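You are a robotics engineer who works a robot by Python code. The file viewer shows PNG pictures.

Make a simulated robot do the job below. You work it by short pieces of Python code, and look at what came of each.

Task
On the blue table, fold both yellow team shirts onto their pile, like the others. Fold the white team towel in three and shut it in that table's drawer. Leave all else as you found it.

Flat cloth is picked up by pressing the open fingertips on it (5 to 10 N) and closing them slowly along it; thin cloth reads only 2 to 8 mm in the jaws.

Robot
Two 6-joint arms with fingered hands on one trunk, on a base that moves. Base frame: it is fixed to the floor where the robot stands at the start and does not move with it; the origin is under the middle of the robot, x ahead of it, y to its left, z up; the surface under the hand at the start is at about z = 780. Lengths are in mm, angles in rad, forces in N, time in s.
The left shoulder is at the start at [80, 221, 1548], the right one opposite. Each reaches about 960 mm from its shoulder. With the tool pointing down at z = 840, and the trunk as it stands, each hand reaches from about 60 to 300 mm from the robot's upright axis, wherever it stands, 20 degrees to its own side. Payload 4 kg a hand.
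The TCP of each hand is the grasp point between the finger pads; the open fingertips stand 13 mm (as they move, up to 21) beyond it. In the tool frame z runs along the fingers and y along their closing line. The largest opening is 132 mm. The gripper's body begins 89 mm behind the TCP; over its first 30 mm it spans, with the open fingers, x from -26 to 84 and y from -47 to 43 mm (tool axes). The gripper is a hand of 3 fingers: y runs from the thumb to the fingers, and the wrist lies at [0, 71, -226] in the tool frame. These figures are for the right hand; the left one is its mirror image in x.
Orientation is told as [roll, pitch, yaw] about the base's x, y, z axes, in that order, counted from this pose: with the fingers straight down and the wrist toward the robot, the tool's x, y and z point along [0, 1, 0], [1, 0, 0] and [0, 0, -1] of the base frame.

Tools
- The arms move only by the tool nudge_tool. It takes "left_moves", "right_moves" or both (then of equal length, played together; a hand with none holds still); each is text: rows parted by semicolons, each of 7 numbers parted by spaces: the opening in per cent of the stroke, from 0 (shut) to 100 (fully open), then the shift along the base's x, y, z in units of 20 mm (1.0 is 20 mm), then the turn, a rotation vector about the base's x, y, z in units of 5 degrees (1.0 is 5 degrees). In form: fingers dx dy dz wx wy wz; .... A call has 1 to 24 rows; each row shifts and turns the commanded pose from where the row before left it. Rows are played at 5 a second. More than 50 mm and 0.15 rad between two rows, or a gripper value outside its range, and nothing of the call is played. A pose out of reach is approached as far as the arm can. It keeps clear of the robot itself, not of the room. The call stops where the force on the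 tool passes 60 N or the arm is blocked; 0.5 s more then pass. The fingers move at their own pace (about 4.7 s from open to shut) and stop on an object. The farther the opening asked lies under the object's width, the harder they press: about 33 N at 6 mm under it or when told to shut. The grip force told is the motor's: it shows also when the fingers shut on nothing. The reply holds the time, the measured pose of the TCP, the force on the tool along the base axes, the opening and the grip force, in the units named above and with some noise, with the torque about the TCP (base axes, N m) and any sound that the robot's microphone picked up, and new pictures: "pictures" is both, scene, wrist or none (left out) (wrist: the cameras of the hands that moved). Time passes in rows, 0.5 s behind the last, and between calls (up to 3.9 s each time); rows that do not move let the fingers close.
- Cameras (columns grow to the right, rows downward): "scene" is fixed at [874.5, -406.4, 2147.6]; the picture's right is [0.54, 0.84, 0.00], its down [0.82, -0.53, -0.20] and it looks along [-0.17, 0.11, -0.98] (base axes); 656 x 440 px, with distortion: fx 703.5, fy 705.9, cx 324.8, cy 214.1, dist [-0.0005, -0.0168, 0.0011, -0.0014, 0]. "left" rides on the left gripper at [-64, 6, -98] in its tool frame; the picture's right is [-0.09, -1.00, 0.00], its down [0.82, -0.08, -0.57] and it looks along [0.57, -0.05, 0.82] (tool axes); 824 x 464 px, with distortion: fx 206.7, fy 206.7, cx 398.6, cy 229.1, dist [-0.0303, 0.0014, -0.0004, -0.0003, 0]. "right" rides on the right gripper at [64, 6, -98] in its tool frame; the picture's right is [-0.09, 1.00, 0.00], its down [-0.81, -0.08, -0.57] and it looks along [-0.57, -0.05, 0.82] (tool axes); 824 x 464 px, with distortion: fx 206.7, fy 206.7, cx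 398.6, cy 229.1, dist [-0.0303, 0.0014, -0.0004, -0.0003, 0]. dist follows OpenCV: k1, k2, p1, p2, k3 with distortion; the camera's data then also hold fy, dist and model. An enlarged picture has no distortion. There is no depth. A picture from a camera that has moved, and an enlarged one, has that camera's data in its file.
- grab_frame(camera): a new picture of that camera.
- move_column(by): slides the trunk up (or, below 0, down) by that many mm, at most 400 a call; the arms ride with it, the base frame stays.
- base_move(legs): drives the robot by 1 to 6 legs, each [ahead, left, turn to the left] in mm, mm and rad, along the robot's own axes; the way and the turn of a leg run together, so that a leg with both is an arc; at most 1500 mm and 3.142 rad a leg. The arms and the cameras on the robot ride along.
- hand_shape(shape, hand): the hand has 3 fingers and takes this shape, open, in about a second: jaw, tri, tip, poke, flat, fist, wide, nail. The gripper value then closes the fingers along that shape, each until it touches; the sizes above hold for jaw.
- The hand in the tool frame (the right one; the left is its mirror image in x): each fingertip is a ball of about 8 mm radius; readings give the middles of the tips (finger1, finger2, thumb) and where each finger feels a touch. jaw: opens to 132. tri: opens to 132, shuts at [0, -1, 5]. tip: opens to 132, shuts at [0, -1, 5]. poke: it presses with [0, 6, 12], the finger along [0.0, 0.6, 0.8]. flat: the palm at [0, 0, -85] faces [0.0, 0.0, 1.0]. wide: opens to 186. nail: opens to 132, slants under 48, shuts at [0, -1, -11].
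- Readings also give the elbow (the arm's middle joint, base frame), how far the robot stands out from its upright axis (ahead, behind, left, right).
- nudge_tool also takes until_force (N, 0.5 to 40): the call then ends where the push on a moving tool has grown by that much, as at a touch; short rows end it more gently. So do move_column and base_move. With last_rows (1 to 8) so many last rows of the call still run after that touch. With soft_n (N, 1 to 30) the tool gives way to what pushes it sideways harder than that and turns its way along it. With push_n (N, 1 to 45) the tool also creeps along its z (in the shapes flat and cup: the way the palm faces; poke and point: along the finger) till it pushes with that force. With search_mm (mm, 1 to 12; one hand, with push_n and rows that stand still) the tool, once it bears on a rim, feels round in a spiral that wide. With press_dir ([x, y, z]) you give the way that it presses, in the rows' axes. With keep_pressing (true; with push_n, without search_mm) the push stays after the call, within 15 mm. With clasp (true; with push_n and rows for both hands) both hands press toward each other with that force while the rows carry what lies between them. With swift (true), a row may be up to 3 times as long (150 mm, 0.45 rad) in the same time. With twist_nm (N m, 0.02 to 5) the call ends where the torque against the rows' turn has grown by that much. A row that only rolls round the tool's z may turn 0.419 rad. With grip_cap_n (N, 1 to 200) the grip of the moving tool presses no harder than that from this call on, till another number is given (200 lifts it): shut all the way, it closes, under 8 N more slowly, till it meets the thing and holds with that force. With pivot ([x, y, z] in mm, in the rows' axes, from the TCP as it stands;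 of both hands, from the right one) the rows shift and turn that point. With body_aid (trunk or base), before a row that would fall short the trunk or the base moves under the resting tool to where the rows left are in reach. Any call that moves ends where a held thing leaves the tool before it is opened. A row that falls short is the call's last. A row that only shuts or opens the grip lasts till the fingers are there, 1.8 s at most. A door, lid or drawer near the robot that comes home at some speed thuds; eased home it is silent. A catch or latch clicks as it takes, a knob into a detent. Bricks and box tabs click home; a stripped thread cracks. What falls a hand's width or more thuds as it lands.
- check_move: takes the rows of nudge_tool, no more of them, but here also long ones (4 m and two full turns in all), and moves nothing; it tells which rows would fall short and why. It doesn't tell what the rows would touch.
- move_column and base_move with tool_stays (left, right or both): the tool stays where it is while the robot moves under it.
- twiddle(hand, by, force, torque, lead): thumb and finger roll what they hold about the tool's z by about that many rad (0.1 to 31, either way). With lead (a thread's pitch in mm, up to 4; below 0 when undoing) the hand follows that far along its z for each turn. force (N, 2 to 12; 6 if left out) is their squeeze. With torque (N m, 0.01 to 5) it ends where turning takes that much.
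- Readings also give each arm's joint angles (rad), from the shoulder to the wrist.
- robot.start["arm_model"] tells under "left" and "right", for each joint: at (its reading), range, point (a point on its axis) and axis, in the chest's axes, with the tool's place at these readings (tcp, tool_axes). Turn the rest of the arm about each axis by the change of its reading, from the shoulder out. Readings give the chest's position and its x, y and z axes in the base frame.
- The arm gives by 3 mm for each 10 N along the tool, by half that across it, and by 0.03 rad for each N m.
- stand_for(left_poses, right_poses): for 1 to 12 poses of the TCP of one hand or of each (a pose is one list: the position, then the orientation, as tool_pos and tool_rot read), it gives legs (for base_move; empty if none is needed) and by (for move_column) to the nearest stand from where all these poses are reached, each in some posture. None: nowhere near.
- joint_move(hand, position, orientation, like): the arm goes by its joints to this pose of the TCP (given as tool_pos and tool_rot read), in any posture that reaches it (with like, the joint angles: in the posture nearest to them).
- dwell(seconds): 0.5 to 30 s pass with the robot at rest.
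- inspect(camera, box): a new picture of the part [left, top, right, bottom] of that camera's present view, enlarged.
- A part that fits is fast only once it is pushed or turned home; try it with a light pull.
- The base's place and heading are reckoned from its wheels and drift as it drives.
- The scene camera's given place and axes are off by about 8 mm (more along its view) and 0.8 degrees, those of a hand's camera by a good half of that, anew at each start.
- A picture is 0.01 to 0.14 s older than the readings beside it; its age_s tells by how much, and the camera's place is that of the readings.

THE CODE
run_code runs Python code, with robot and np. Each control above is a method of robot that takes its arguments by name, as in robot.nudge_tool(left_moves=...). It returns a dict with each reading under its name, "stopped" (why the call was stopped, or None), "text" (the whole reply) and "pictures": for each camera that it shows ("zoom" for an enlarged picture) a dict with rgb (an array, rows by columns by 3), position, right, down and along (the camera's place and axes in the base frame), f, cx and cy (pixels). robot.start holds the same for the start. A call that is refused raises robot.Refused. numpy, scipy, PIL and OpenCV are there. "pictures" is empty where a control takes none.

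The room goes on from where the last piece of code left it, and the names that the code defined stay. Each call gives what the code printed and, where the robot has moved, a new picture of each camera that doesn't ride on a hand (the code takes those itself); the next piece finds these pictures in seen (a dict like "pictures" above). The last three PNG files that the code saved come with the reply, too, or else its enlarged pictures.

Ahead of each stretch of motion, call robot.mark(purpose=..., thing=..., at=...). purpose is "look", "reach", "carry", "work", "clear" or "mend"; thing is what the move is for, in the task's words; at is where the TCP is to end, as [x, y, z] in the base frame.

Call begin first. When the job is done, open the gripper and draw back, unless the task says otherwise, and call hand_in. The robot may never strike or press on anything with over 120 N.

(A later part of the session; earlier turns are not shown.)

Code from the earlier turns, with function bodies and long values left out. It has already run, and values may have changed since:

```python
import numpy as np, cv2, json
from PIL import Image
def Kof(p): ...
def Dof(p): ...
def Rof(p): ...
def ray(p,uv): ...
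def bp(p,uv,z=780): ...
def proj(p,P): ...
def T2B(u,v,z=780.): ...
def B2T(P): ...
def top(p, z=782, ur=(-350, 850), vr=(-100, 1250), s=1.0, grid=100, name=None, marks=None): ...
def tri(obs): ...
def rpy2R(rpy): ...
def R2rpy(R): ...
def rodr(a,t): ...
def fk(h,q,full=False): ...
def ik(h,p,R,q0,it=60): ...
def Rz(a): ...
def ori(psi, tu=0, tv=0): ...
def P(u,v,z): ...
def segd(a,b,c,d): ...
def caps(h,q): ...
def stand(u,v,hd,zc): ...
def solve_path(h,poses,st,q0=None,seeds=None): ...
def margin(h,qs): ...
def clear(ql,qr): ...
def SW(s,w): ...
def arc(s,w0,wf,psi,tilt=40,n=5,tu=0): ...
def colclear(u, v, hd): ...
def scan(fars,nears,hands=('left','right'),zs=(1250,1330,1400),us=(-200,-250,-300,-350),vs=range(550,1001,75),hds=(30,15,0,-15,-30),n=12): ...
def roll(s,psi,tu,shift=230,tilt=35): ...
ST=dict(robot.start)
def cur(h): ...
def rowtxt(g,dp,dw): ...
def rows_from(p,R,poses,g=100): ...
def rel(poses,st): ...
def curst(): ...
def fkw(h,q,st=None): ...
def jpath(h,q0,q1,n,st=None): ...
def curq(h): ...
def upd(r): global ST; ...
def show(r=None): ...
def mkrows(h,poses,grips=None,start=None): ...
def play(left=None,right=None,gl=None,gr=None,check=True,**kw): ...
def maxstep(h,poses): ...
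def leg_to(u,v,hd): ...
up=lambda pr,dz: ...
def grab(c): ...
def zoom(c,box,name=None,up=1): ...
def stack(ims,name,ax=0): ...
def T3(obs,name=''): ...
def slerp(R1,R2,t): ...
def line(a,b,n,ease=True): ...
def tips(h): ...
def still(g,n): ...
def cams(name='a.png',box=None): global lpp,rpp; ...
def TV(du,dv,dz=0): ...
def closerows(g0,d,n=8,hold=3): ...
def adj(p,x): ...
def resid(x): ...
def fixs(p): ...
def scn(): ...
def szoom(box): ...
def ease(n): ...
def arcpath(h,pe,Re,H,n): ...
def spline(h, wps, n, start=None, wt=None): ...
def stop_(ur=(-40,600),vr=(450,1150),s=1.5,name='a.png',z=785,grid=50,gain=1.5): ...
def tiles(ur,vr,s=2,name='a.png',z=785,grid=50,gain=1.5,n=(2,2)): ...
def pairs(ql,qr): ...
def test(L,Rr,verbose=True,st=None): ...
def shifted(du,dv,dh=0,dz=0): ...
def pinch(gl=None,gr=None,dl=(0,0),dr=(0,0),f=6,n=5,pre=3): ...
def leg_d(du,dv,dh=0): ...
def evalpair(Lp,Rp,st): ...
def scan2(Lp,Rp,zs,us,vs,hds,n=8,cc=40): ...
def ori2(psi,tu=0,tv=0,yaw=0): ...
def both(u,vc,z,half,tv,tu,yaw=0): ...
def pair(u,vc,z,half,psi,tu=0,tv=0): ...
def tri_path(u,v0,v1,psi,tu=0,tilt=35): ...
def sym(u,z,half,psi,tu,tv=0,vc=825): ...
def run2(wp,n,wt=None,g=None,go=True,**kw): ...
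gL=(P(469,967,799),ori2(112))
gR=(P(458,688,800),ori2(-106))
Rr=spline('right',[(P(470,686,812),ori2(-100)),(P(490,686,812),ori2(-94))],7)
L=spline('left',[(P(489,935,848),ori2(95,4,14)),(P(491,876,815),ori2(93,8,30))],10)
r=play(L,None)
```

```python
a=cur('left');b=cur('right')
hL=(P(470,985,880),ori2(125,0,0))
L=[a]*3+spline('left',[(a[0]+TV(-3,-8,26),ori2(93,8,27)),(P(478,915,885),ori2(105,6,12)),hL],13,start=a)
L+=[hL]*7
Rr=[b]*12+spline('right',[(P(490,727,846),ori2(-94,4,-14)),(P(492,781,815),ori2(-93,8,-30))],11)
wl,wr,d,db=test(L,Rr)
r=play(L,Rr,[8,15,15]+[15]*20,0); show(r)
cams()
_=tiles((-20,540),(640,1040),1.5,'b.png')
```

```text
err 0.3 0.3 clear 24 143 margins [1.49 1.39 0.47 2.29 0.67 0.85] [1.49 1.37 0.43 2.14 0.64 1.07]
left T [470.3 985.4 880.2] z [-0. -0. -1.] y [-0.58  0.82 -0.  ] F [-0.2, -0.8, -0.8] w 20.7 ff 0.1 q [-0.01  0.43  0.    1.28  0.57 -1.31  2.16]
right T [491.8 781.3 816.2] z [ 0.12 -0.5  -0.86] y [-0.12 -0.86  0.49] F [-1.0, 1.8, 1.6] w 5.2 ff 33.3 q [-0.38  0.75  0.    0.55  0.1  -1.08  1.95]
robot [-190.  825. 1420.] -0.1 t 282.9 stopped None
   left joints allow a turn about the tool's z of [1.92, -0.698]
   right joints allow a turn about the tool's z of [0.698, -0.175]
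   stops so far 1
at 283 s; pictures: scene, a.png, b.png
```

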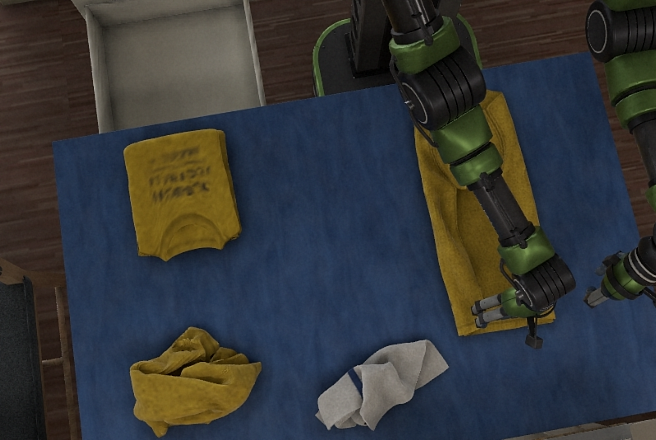

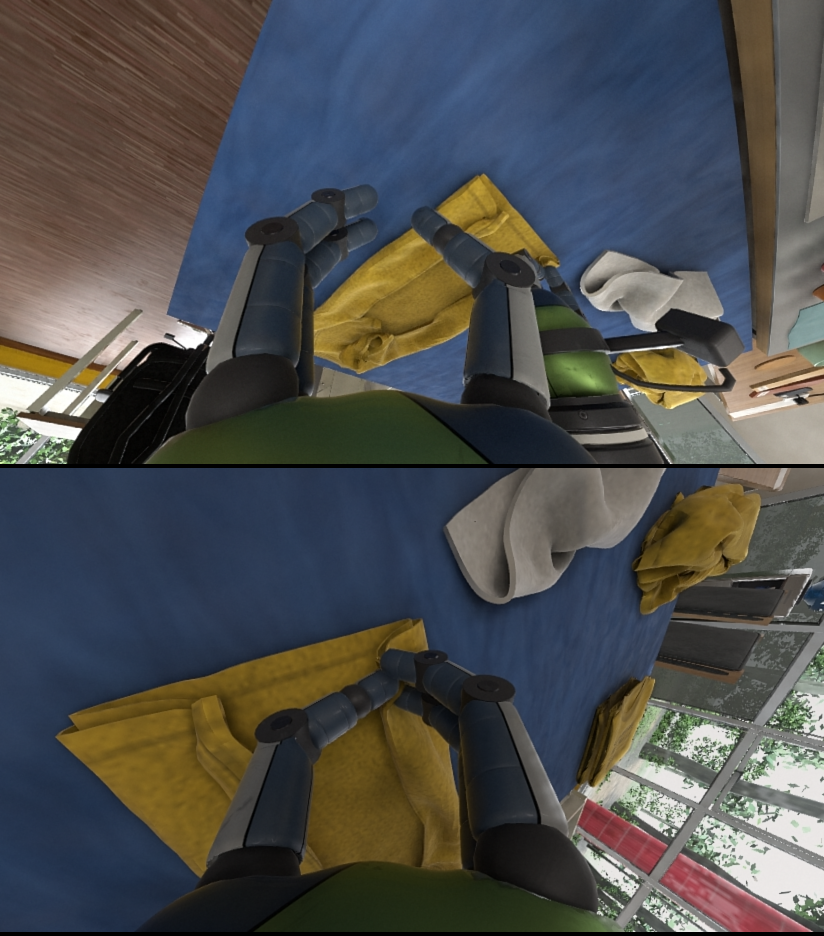

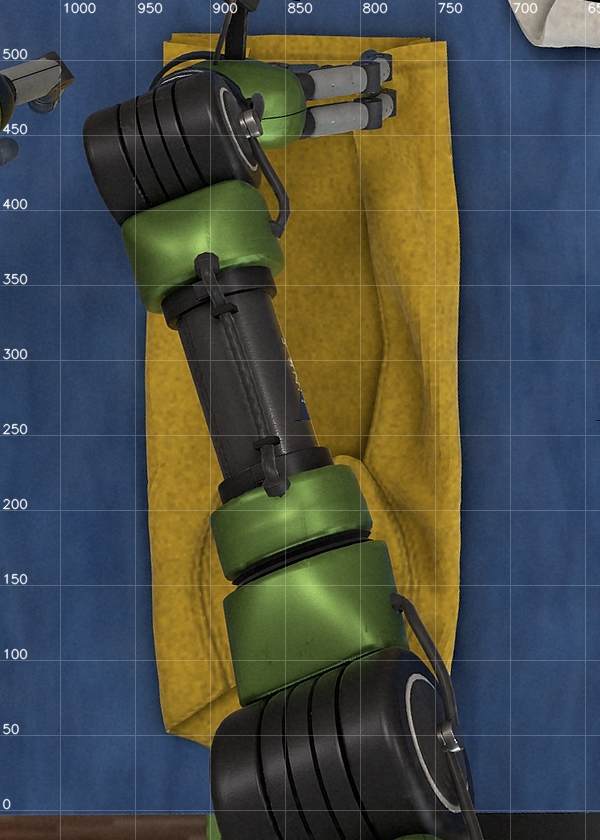

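```python
b=cur('right')
hL,hR=sym(500,850,68,158,0,0,836)
Rr=[b]*3+spline('right',[(b[0]+TV(-3,6,26),ori2(-93,8,-27)),(P(490,765,880),ori2(-120,4,-8)),hR],17,start=b)
L=[cur('left')]*10+line(cur('left'),hL,10)
wl,wr,d,db=test(L,Rr);print(maxstep('left',L),maxstep('right',Rr))
stA=curst();stB=stand(-340,830,0,1420)
for nm,st_,ws in (('A',stA,[sym(503,795,63,158,0,0,836),sym(400,905,63,150,10,4,836),sym(285,1005,63,138,18,8,836)]),('B',stB,[sym(285,1005,63,138,18,8,836),sym(180,915,63,135,28,8,836),sym(78,828,63,132,35,8,836)]),('S4',stB,[sym(272,797,63,155,0,0,836),sym(200,950,63,145,15,6,836),sym(160,1090,63,138,30,8,836)])):
    for w in ws:
        e=evalpair([w[0]],[w[1]],st_);print(nm,e and (e[:3],e[3].round(2)))
```

```text
err 0.3 0.1 clear 26 140 margins [1.65 1.6  1.04 2.29 0.71 0.08] [1.49 1.38 0.44 2.48 0.77 0.05]
(np.float64(11.674933307639876), np.float64(0.07283510969420152)) (np.float64(11.335238556042281), np.float64(0.10924868231131804))
A ((16, 153, np.float64(0.07)), array([[-0.22,  0.56,  0.  ,  0.81,  0.16, -0.69,  2.89]]))
A ((31, 62, np.float64(0.16)), array([[-0.24,  0.12,  0.  ,  1.74,  0.24, -1.01,  2.8 ]]))
A ((47, 42, np.float64(0.02)), array([[-0.26, -0.16,  0.  ,  2.3 ,  0.38, -1.18,  2.63]]))
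B ((47, 85, np.float64(0.45)), array([[-0.17,  0.22,  0.  ,  1.85,  0.47, -1.15,  2.54]]))
B ((47, 42, np.float64(0.33)), array([[-0.24, -0.2 ,  0.  ,  1.98,  0.58, -0.75,  2.25]]))
B ((47, 40, np.float64(0.43)), array([[-0.37, -0.48,  0.  ,  1.89,  1.  , -0.33,  1.69]]))
S4 ((16, 92, np.float64(0.08)), array([[-0.25,  0.3 ,  0.  ,  1.23,  0.16, -0.85,  2.9 ]]))
S4 ((39, 47, np.float64(0.25)), array([[-0.25, -0.01,  0.  ,  1.99,  0.31, -1.06,  2.72]]))
S4 ((47, 42, np.float64(-0.1)), array([[-0.27, -0.09,  0.  ,  2.41,  0.34, -1.18,  2.61]]))
at 283 s; pictures: none, as the robot has not moved
```

```python
hL,hR=sym(497,850,66,154,0,0,836)
Rr=[b]*3+spline('right',[(b[0]+TV(-3,6,26),ori2(-93,8,-27)),(P(490,765,880),ori2(-120,4,-8)),hR],17,start=b)
L=[cur('left')]*10+line(cur('left'),hL,10)
robot.mark(purpose='reach',thing='flat yellow team shirt (hem, with both flaps)',at=[float(x) for x in P(503,899,797)])
r=play(L,Rr,15,[8,15,15]+[15]*17); show(r)
cams()
stack([top(lpp,z=786,ur=(420,550),vr=(820,960),s=4,grid=20),top(rpp,z=786,ur=(420,550),vr=(720,860),s=4,grid=20)],'b.png',1)
```

```text
left T [497.1 900.8 849.7] z [-0. -0. -1.] y [-0.9   0.44  0.  ] F [0.9, 0.2, -1.1] w 20.7 ff 0.1 q [-0.21  0.49  0.    1.11  0.2  -0.92  2.84]
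right T [496.6 769.1 849.8] z [-0.  0. -1.] y [-0.9  -0.43 -0.  ] F [-0.1, 0.2, 0.7] w 19.4 ff 0.0 q [-0.24  0.49  0.    1.1   0.17 -0.91  2.88]
robot [-190.  825. 1420.] -0.1 t 288.8 stopped None
   left joints allow a turn about the tool's z of [1.396, 0.0]
   right joints allow a turn about the tool's z of [0.0, -1.396]
   stops so far 1
at 289 s; pictures: scene, a.png, b.png
```

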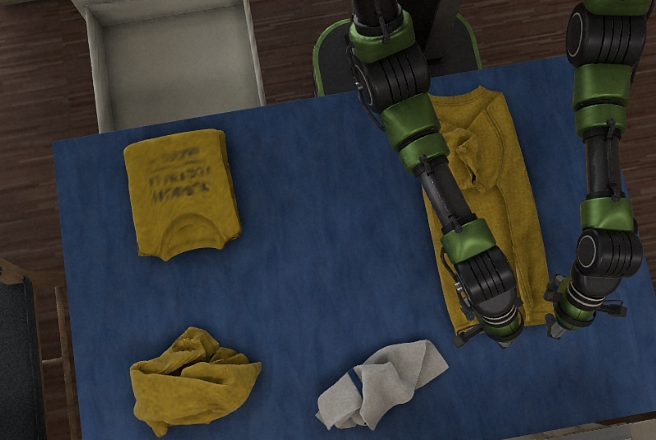

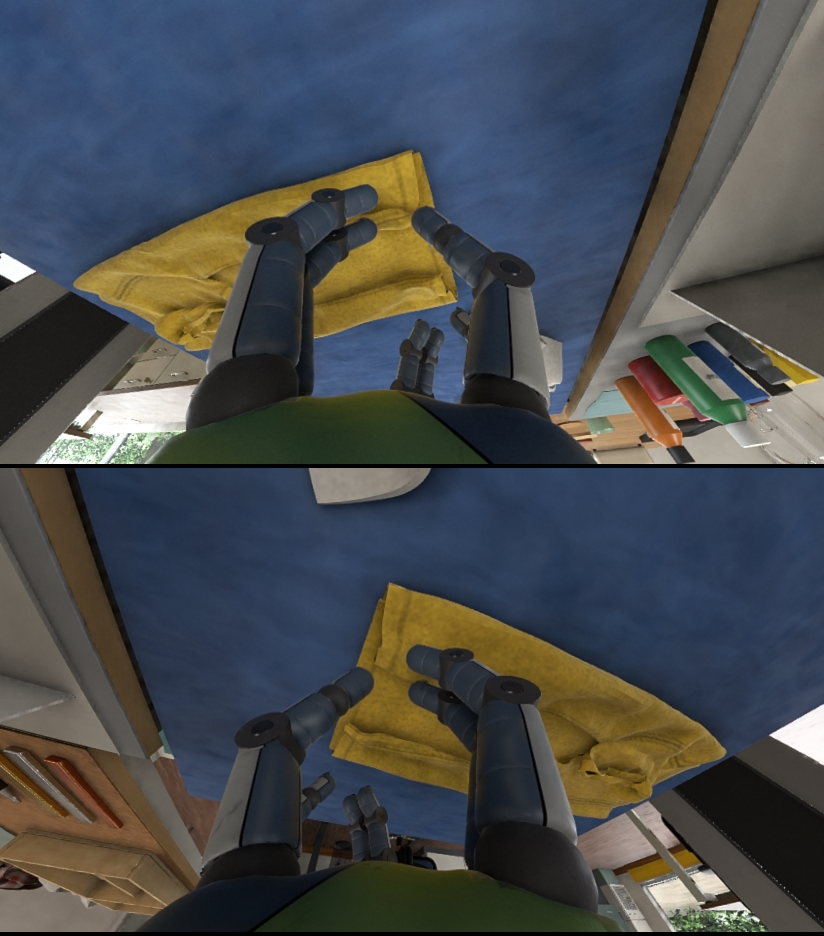

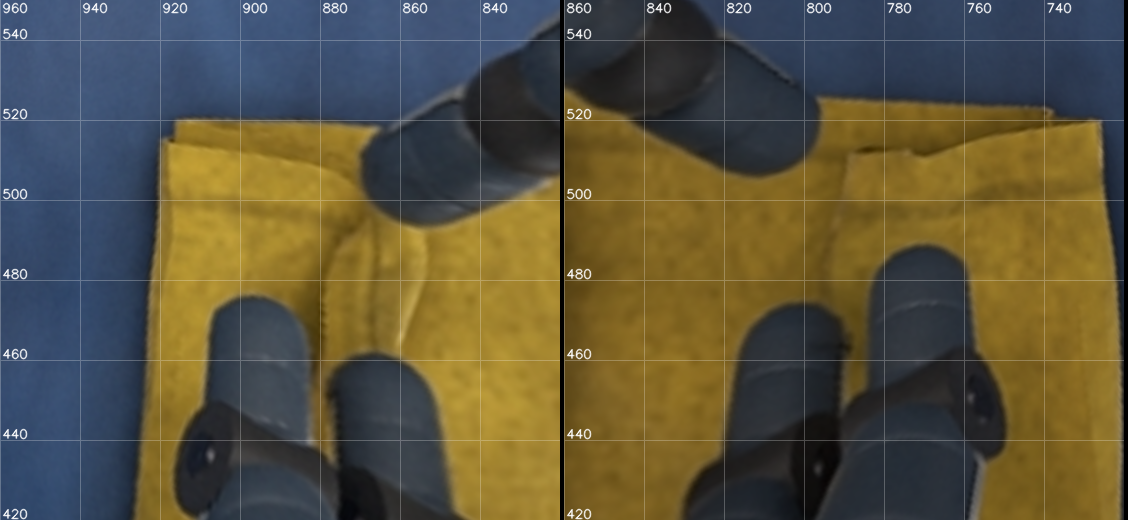

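```python
gL=(P(505,892,800),ori2(154)); gR=(P(507,760,800),ori2(-153))
L=line(cur('left'),gL,5);Rr=line(cur('right'),gR,5);test(L,Rr)
r=play(L,Rr,19,19)
r=upd(robot.nudge_tool(left_moves=still(19,4),right_moves=still(19,4),push_n=7))
cams('a.png',box=[270,130,530,280])
r=pinch(19,19,(0,0),(0,0),f=7,pre=1,n=6); show(r)
cams('b.png',box=[270,130,530,280])
```

```text
err 0.0 0.0 clear 22 142 margins [1.64 1.59 0.77 2.64 1.12 0.17] [1.64 1.58 0.77 2.61 1.13 0.15]
left T [505.8 892.5 794.4] z [ 0.01  0.01 -1.  ] y [-0.9   0.44 -0.  ] F [-0.4, 1.4, 7.4] w 8.5 ff 33.0 q [-0.23  0.57  0.    0.8   0.22 -0.69  2.79]
right T [507.1 760.5 794.1] z [ 0. -0. -1.] y [-0.89 -0.46  0.  ] F [-2.0, -0.5, 7.1] w 7.4 ff 33.2 q [-0.22  0.58  0.    0.79  0.25 -0.7   2.75]
robot [-190.  825. 1420.] -0.1 t 296.2 stopped None
   left_mean force [0.13, 0.44, 6.24]
   right_mean force [-1.13, -0.16, 6.14]
   left joints allow a turn about the tool's z of [0.698, 0.0]
   right joints allow a turn about the tool's z of [0.0, -0.698]
   stops so far 1
at 296 s; pictures: scene, a.png, b.png
```

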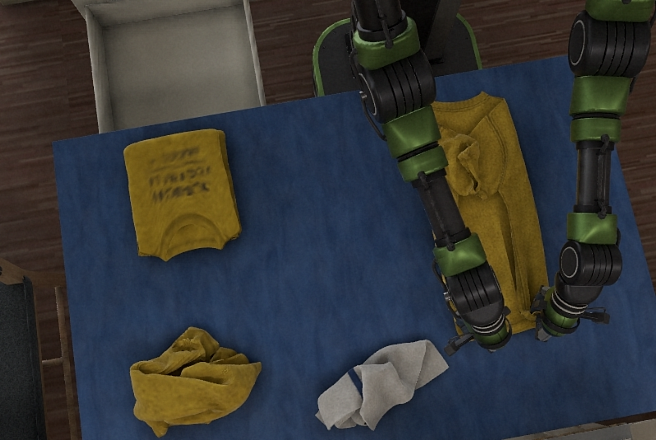

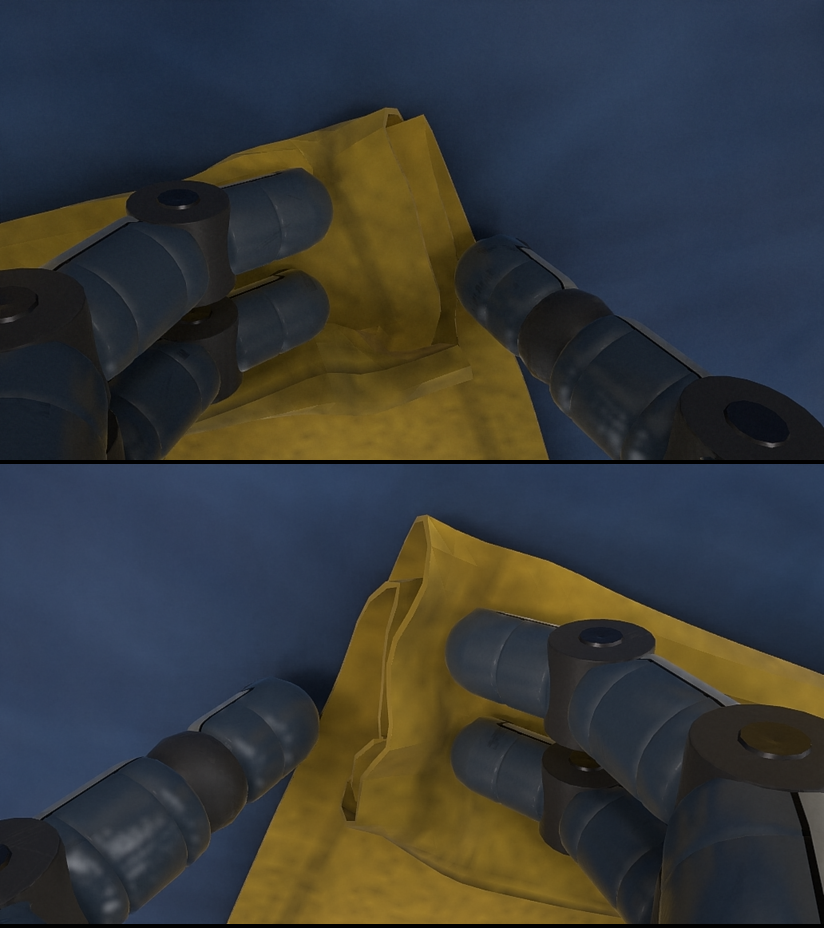

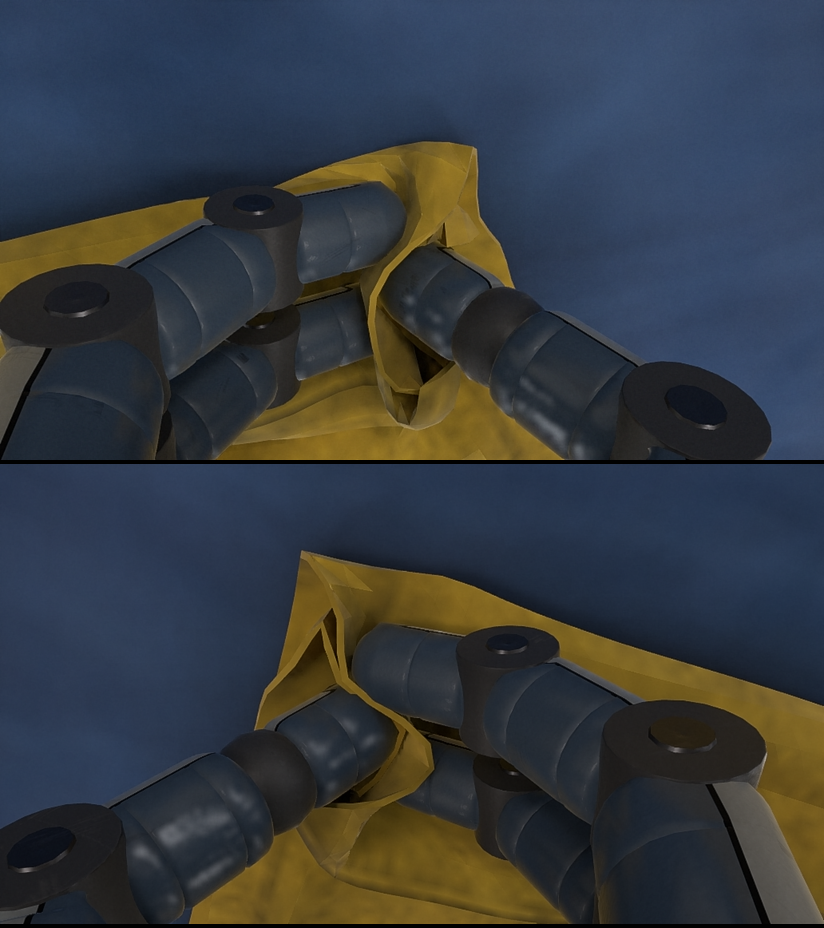

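```python
robot.mark(purpose='work',thing='flat yellow team shirt: fold the hem up to the shoulders',at=[float(x) for x in P(80,895,828)])
pl,Rl=cur('left');pr,Rr_=cur('right')
r=play(line((pl,Rl),(pl+TV(-22,0,32),Rl),4),line((pr,Rr_),(pr+TV(-22,0,32),Rr_),4)); show(r)
cams('b.png',box=[240,100,560,340])
z3=szoom([430,280,600,370]); Image.fromarray(np.clip(z3['rgb']*1.5,0,255).astype(np.uint8)).resize((1115,755),Image.BICUBIC).save('a.png')
```

```text
left T [483.  892.1 823.6] z [ 0.01  0.   -1.  ] y [-0.9   0.44 -0.  ] F [1.3, -0.3, -1.0] w 8.3 ff 33.3 q [-0.24  0.45  0.    1.09  0.18 -0.86  2.85]
right T [485.  760.7 823. ] z [ 0. -0. -1.] y [-0.89 -0.46  0.  ] F [-0.5, -0.3, -0.4] w 6.8 ff 32.5 q [-0.23  0.46  0.    1.08  0.2  -0.86  2.82]
robot [-190.  825. 1420.] -0.1 t 297.5 stopped None
   left joints allow a turn about the tool's z of [1.396, 0.0]
   right joints allow a turn about the tool's z of [0.0, -1.396]
   stops so far 1
at 298 s; pictures: scene, b.png, a.png
```

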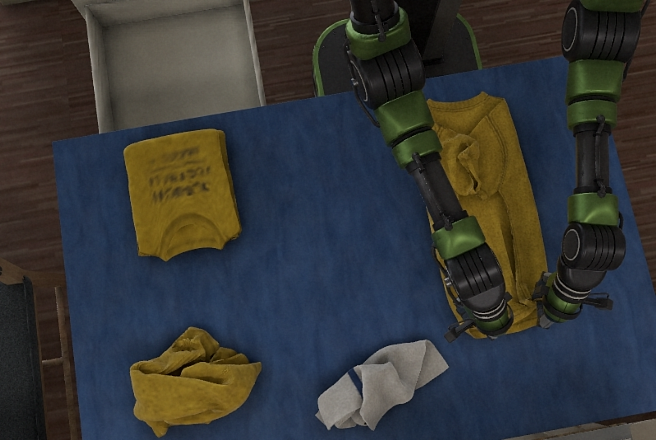

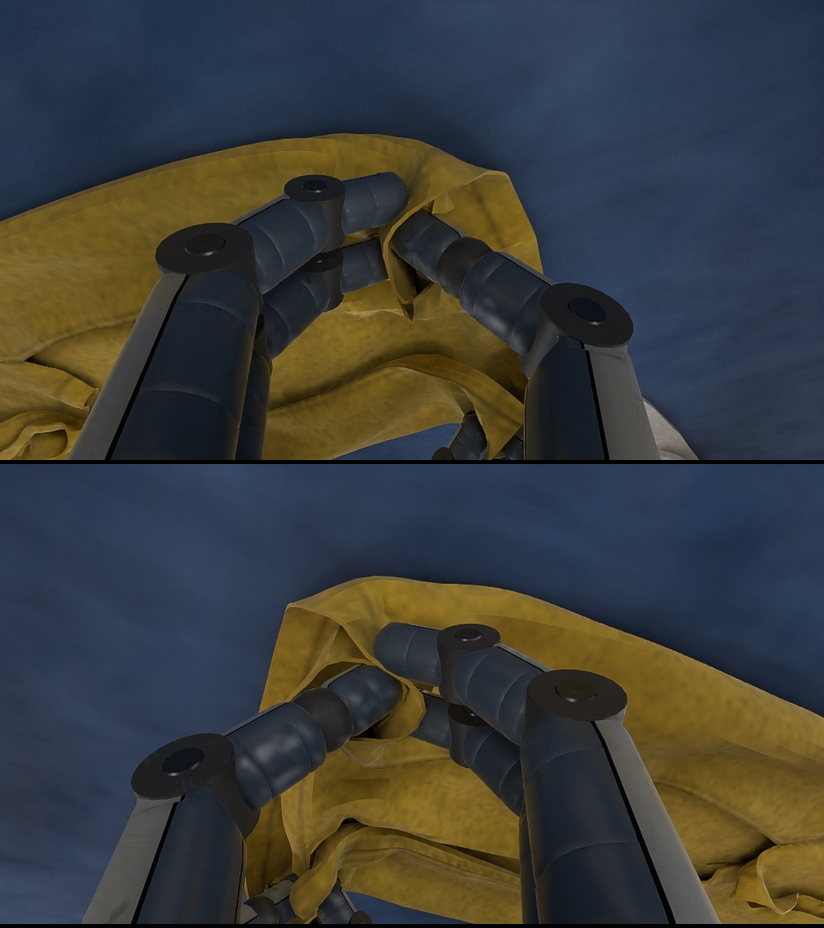

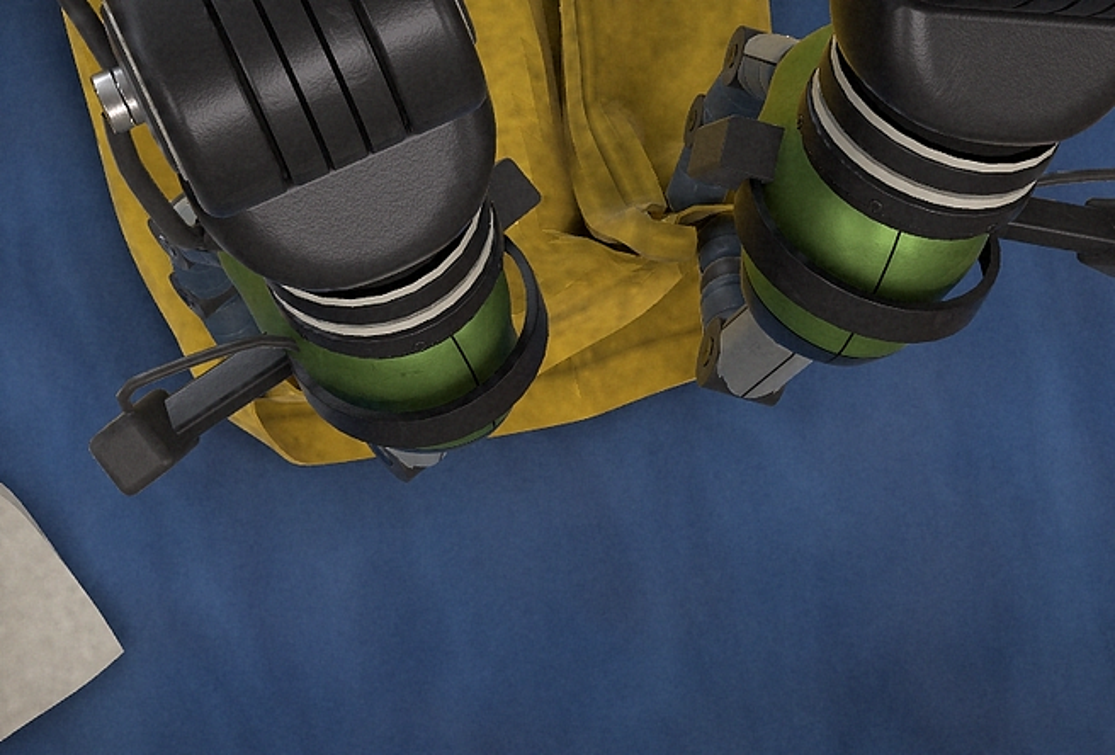

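```python
r=run2([sym(400,895,66,148,8,3,826.5),sym(292,995,66,138,17,6,826.5)],12)
r=upd(robot.base_move(legs=[leg_d(-150,0)],tool_stays='both')); show(r)
cams()
```

```text
err 0.2 0.2 clear 22 42 margins [1.58 1.02 0.31 2.54 0.83 0.16] [1.59 1.02 0.31 2.53 0.83 0.2 ]
left T [292.4 892.7 994.5] z [ 0.29 -0.11 -0.95] y [-0.69  0.66 -0.28] F [1.5, 0.0, -0.6] w 8.3 ff 32.8 q [-0.29 -0.13  0.    2.26  0.33 -1.18  2.67]
right T [291.9 760.6 995.3] z [ 0.29  0.1  -0.95] y [-0.69 -0.67 -0.28] F [-0.1, 0.6, -1.2] w 6.1 ff 33.2 q [-0.28 -0.14  0.    2.26  0.33 -1.18  2.66]
robot [-190.  825. 1420.] -0.1 t 300.6 stopped None
   left joints allow a turn about the tool's z of [1.222, -0.175]
   right joints allow a turn about the tool's z of [0.175, -1.222]
   stops so far 1
left T [289.1 891.6 994.2] z [ 0.28 -0.11 -0.95] y [-0.69  0.66 -0.28] F [1.0, 0.2, 0.2] w 8.3 ff 32.9 q [-0.19  0.23  0.    1.83  0.42 -1.15  2.56]
right T [289.  759.1 994.8] z [ 0.29  0.1  -0.95] y [-0.69 -0.67 -0.28] F [-1.0, -0.1, -2.2] w 6.1 ff 33.1 q [-0.19  0.23  0.    1.83  0.42 -1.16  2.55]
robot [-345.  828. 1420.] 0.1 t 304.6 stopped None
   stops so far 1
at 305 s; pictures: scene, a.png
```

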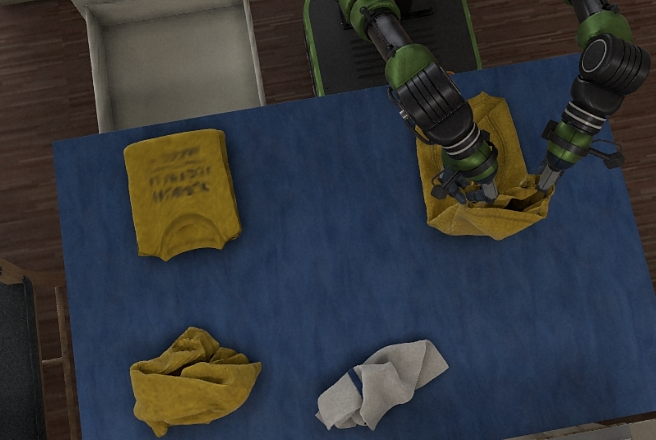

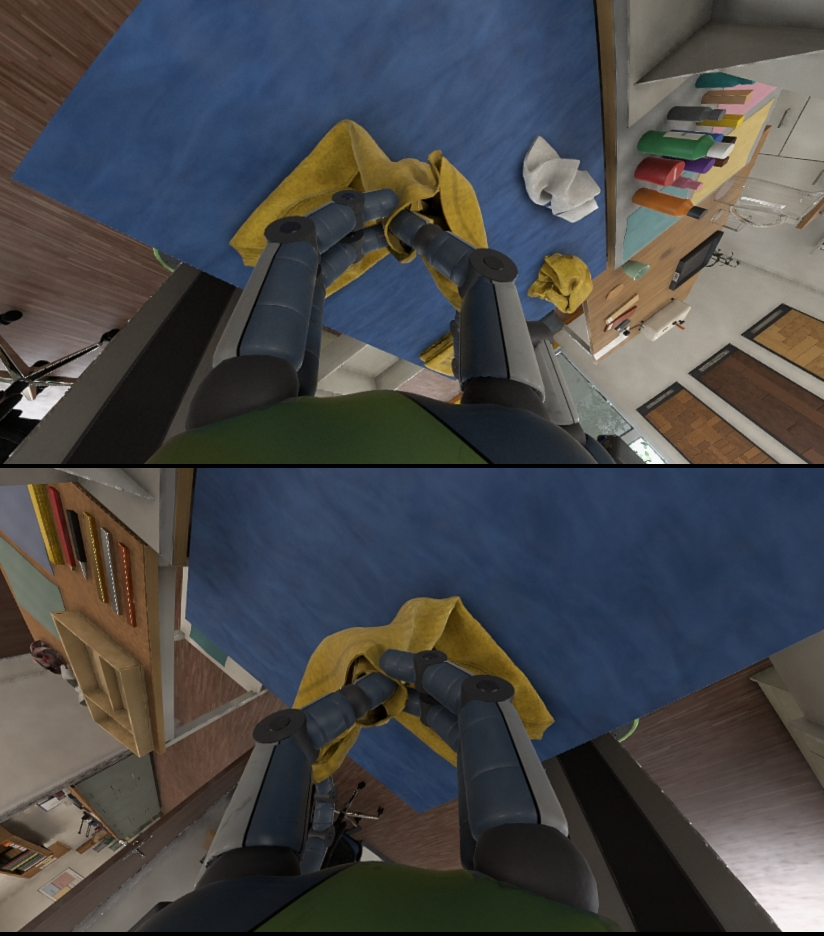

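```python
z3=szoom([410,150,570,255]); Image.fromarray(np.clip(z3['rgb']*1.6,0,255).astype(np.uint8)).resize((1115,755),Image.BICUBIC).save('a.png')
cams('b.png',box=[250,100,560,340])
```

```text
at 305 s; pictures: a.png, b.png
```

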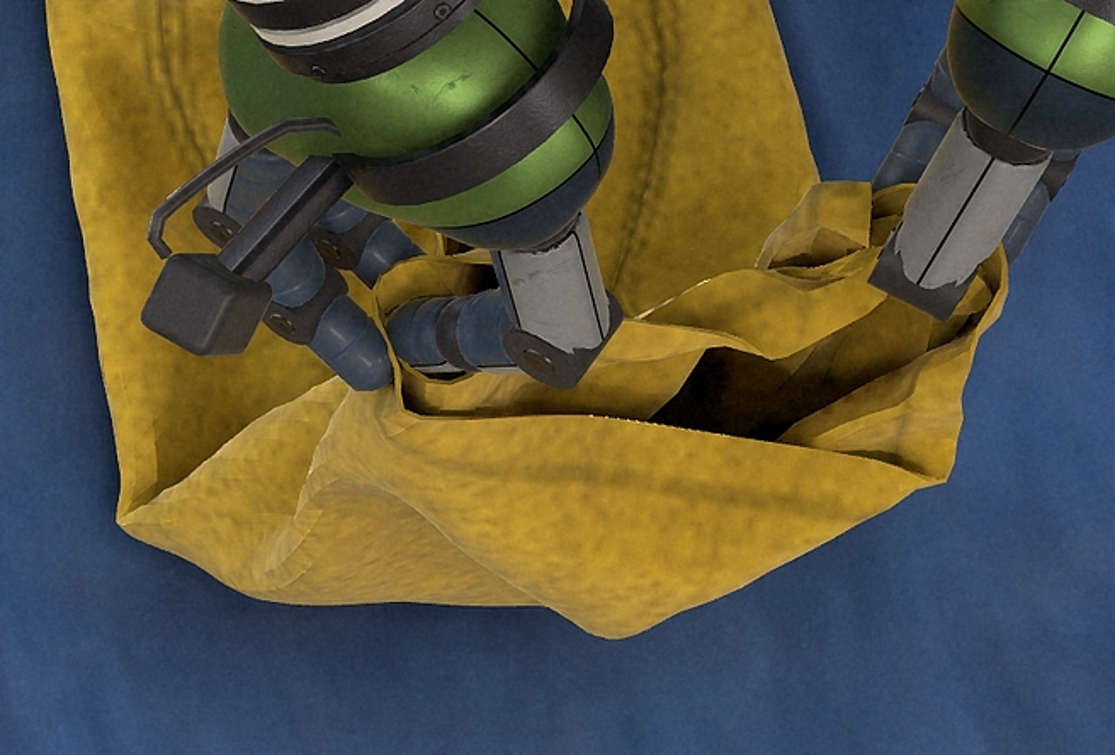

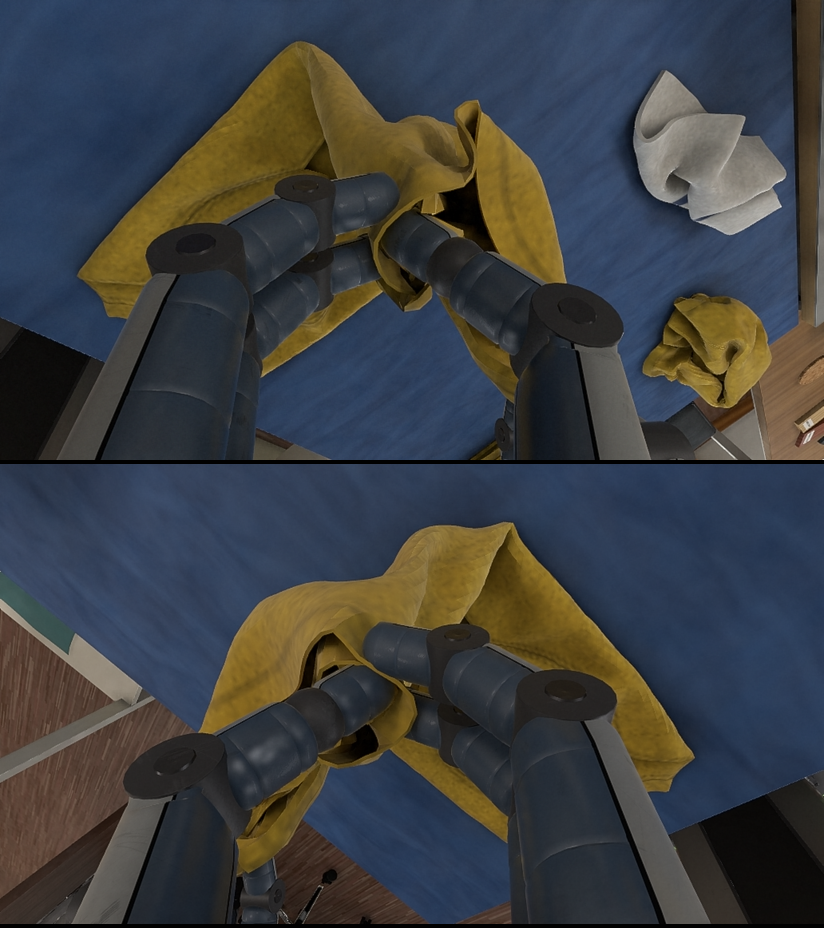

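```python
r=run2([sym(280,990,96,132,20,8,826.5),sym(185,915,98,128,28,6,826.5),sym(100,842,98,125,35,4,826.5)],16,wt=[50,120,115])
cams()
_=tiles((-20,340),(660,1020),2.2,'b.png',z=795)
```

```text
err 0.0 0.0 clear 62 38 margins [1.63 0.7  0.57 1.97 0.85 0.49] [1.63 0.7  0.57 1.96 0.84 0.5 ]
left T [ 98.5 925.2 842.3] z [ 0.57 -0.07 -0.82] y [-0.44  0.81 -0.38] F [1.5, -1.6, 1.2] w 8.3 ff 33.2 q [-0.24 -0.46  0.    1.94  0.9  -0.52  1.65]
right T [ 99.5 728.6 842.4] z [ 0.57  0.07 -0.82] y [-0.44 -0.82 -0.38] F [0.9, 2.3, -0.6] w 5.9 ff 32.8 q [-0.24 -0.45  0.    1.94  0.9  -0.53  1.65]
robot [-345.  828. 1420.] 0.1 t 308.8 stopped None
   left joints allow a turn about the tool's z of [5.585, -0.175]
   right joints allow a turn about the tool's z of [0.175, -5.585]
   stops so far 1
at 309 s; pictures: scene, a.png, b.png
```

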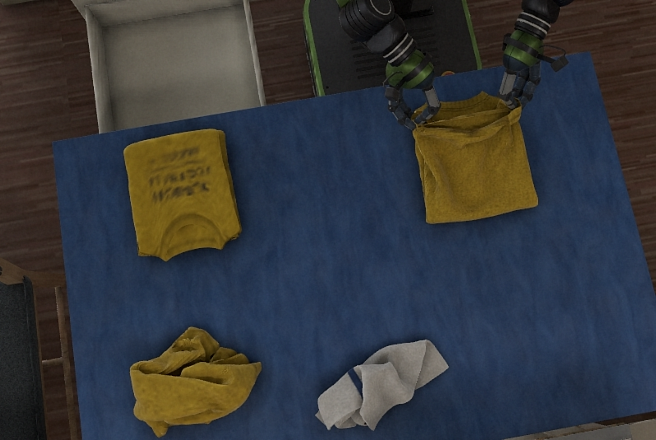

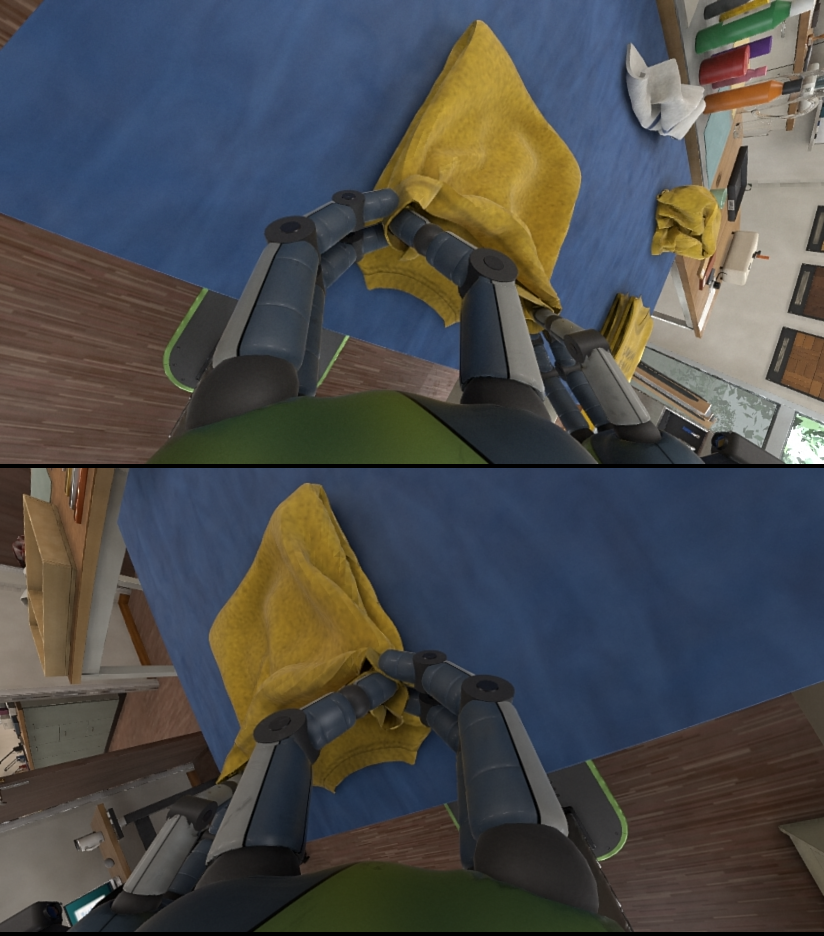

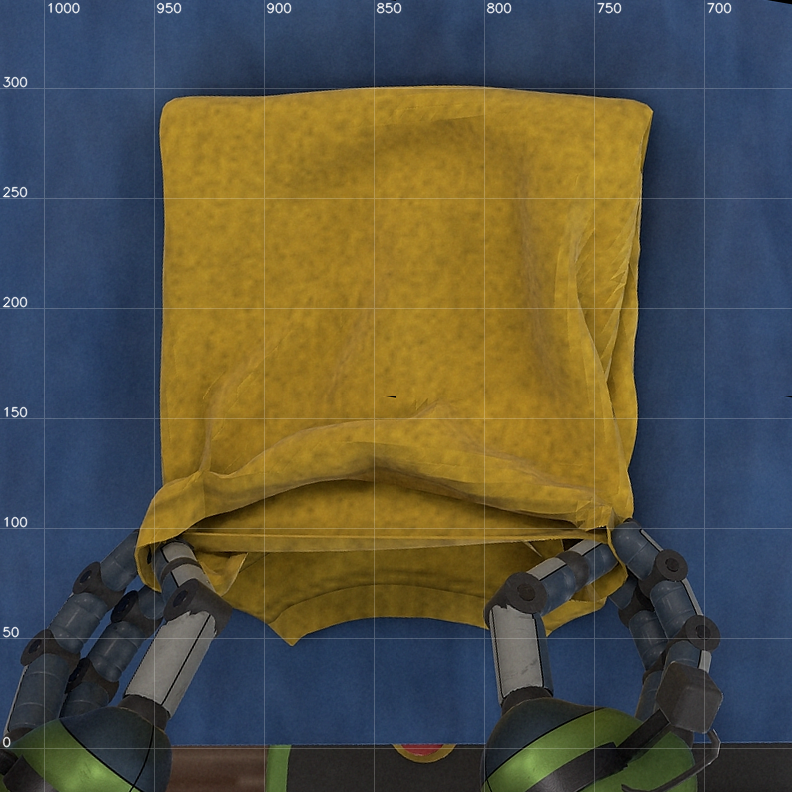

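```python
r=run2([sym(76,821,94,125,36,4,826.5)],5)
a=cur('left');b=cur('right')
w0=sym(50,845,96,125,36,4,826.5);w1=sym(60,890,92,130,25,4,826.5);w2=sym(200,900,72,145,8,2,828);w3=sym(285,860,66,153,0,0,829)
L=[a]*3+spline('left',[w[0] for w in (w0,w1,w2,w3)],21,start=a);Rr=[b]*3+spline('right',[w[1] for w in (w0,w1,w2,w3)],21,start=b)
wl,wr,d,db=test(L,Rr);print(maxstep('left',L))
robot.mark(purpose='reach',thing='flat yellow team shirt (the cross fold)',at=[float(x) for x in P(280,895,800)])
g=[8,16,16]+[16]*5+[26]*16
r=play(L,Rr,g,g); show(r)
cams()
stack([top(lpp,z=793,ur=(200,330),vr=(820,960),s=4,grid=20),top(rpp,z=793,ur=(200,330),vr=(700,840),s=4,grid=20)],'b.png',1)
_=tiles((-20,340),(660,1020),2.2,'c.png',z=795)
```

```text
err 0.4 0.3 clear 93 41 margins [1.57 0.66 0.64 1.86 1.5  1.36] [1.58 0.66 0.64 1.85 1.48 1.38]
left T [ 76.4 919.8 821.5] z [ 0.59 -0.07 -0.81] y [-0.43  0.82 -0.38] F [2.2, -0.7, 0.7] w 8.3 ff 33.1 q [-0.3  -0.5   0.    1.9   1.   -0.42  1.52]
right T [ 76.5 732.8 820.8] z [ 0.59  0.06 -0.81] y [-0.43 -0.82 -0.38] F [0.4, 1.7, -0.6] w 5.9 ff 33.4 q [-0.3  -0.5   0.    1.9   0.99 -0.4   1.54]
robot [-345.  828. 1420.] 0.1 t 310.3 stopped None
   left joints allow a turn about the tool's z of [5.76, -0.175]
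   right joints allow a turn about the tool's z of [0.175, -5.76]
   stops so far 1
err 0.1 0.1 clear 22 41 margins [1.54 0.58 0.39 1.87 0.92 0.13] [1.55 0.58 0.39 1.87 0.92 0.12]
(np.float64(23.008313620170444), np.float64(0.05976845248501441))
left T [285.2 895.4 859.4] z [ 0. -0. -1.] y [-0.89  0.45 -0.  ] F [0.5, 0.7, -0.2] w 33.8 ff 0.0 q [-0.24  0.31  0.    1.4   0.17 -1.03  2.88]
right T [285.6 763.1 860. ] z [ 0.01  0.   -1.  ] y [-0.89 -0.46 -0.01] F [-0.7, 0.1, 0.2] w 35.1 ff 0.1 q [-0.25  0.32  0.    1.4   0.17 -1.03  2.89]
robot [-345.  828. 1420.] 0.1 t 316.8 stopped None
   left joints allow a turn about the tool's z of [5.934, 0.0]
   right joints allow a turn about the tool's z of [0.0, -5.934]
   stops so far 1
at 317 s; pictures: scene, a.png, b.png, c.png
```

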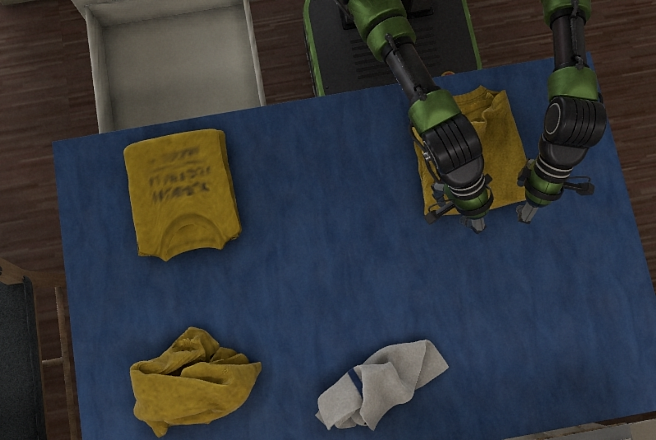

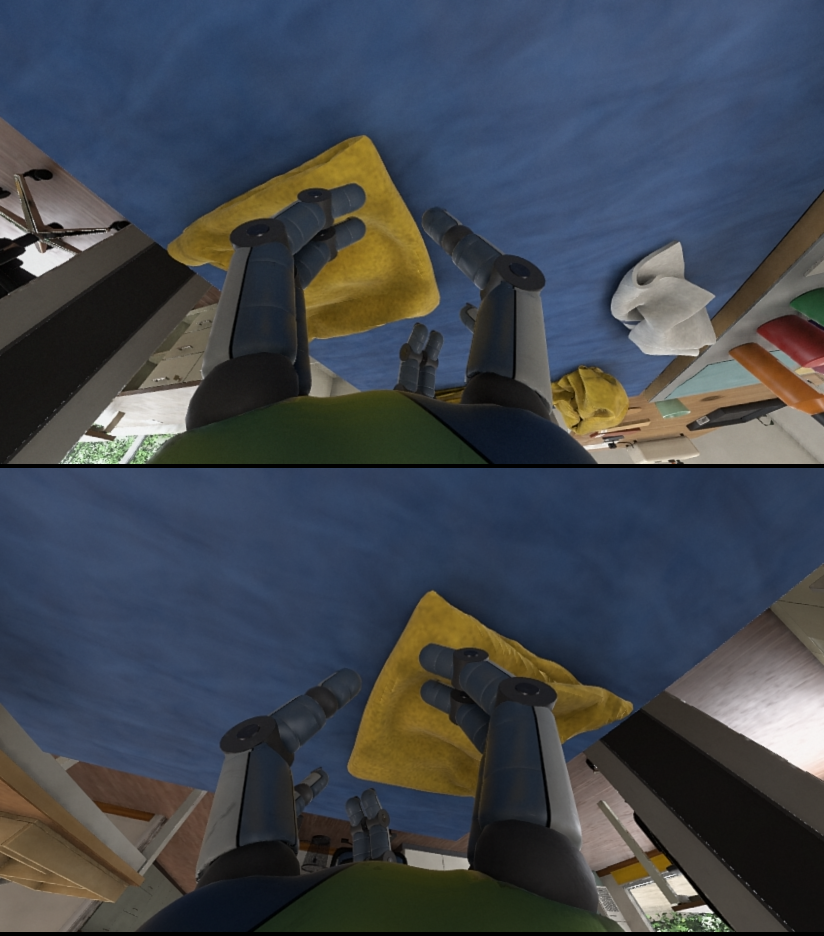

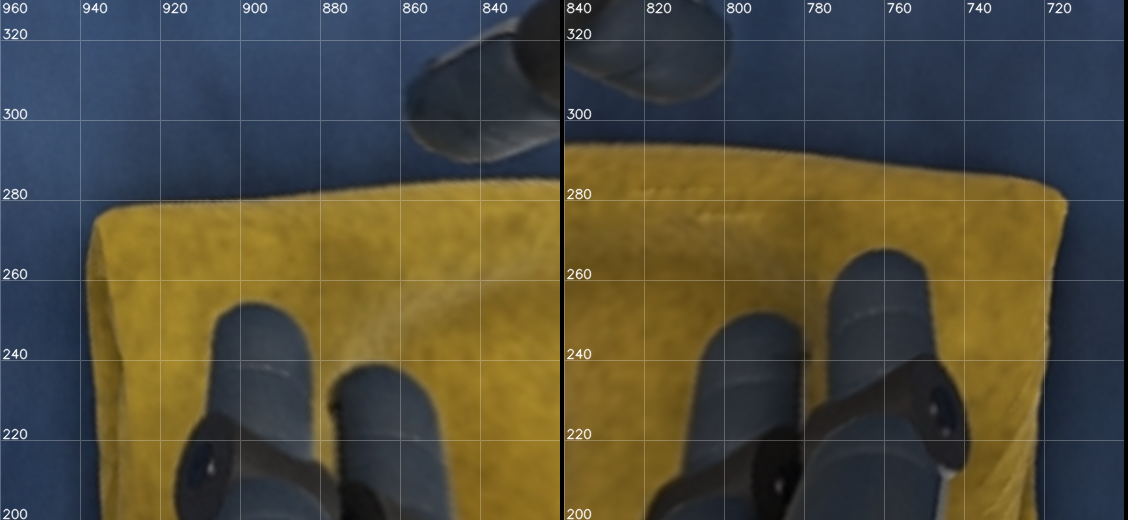

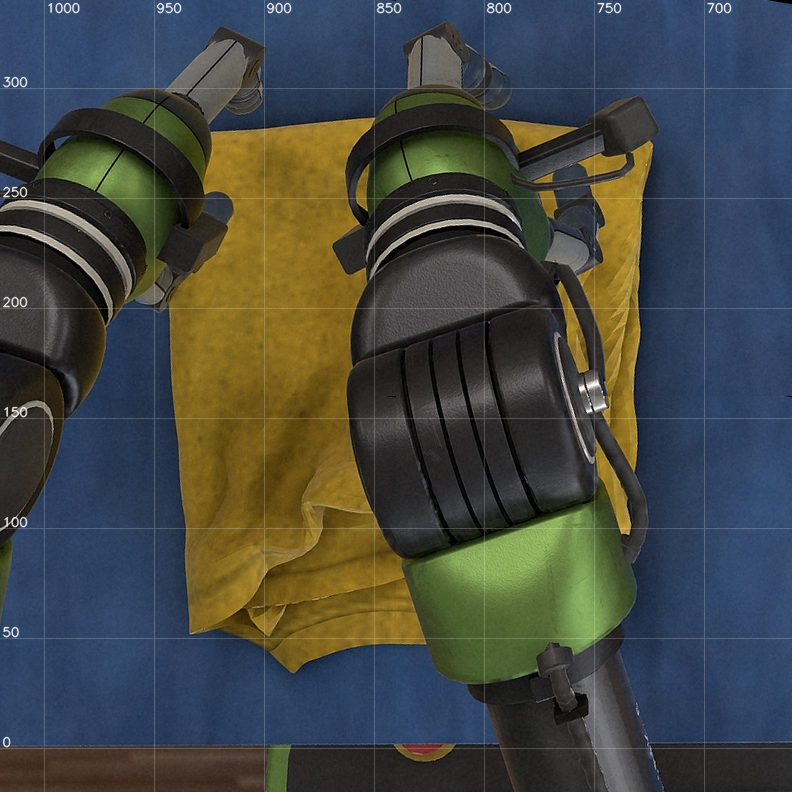

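```python
gL=(P(265,893,803),ori2(153)); gR=(P(269,761,803),ori2(-153))
L=line(cur('left'),gL,5);Rr=line(cur('right'),gR,5);test(L,Rr)
r=play(L,Rr,28,28)
r=upd(robot.nudge_tool(left_moves=still(28,5),right_moves=still(28,5),push_n=8))
print(tips('left'),tips('right'))
cams('a.png',box=[270,130,530,280])
```

```text
err 0.3 0.3 clear 22 89 margins [1.61 1.43 1.2  2.69 1.   0.13] [1.61 1.44 1.2  2.68 1.01 0.12]
[[248.63 915.42 797.49]
 [237.38 894.33 796.57]
 [290.68 879.72 797.51]] [[251.75 738.3  797.94]
 [240.78 760.2  797.27]
 [293.48 772.23 797.36]]
at 320 s; pictures: scene, a.png
```

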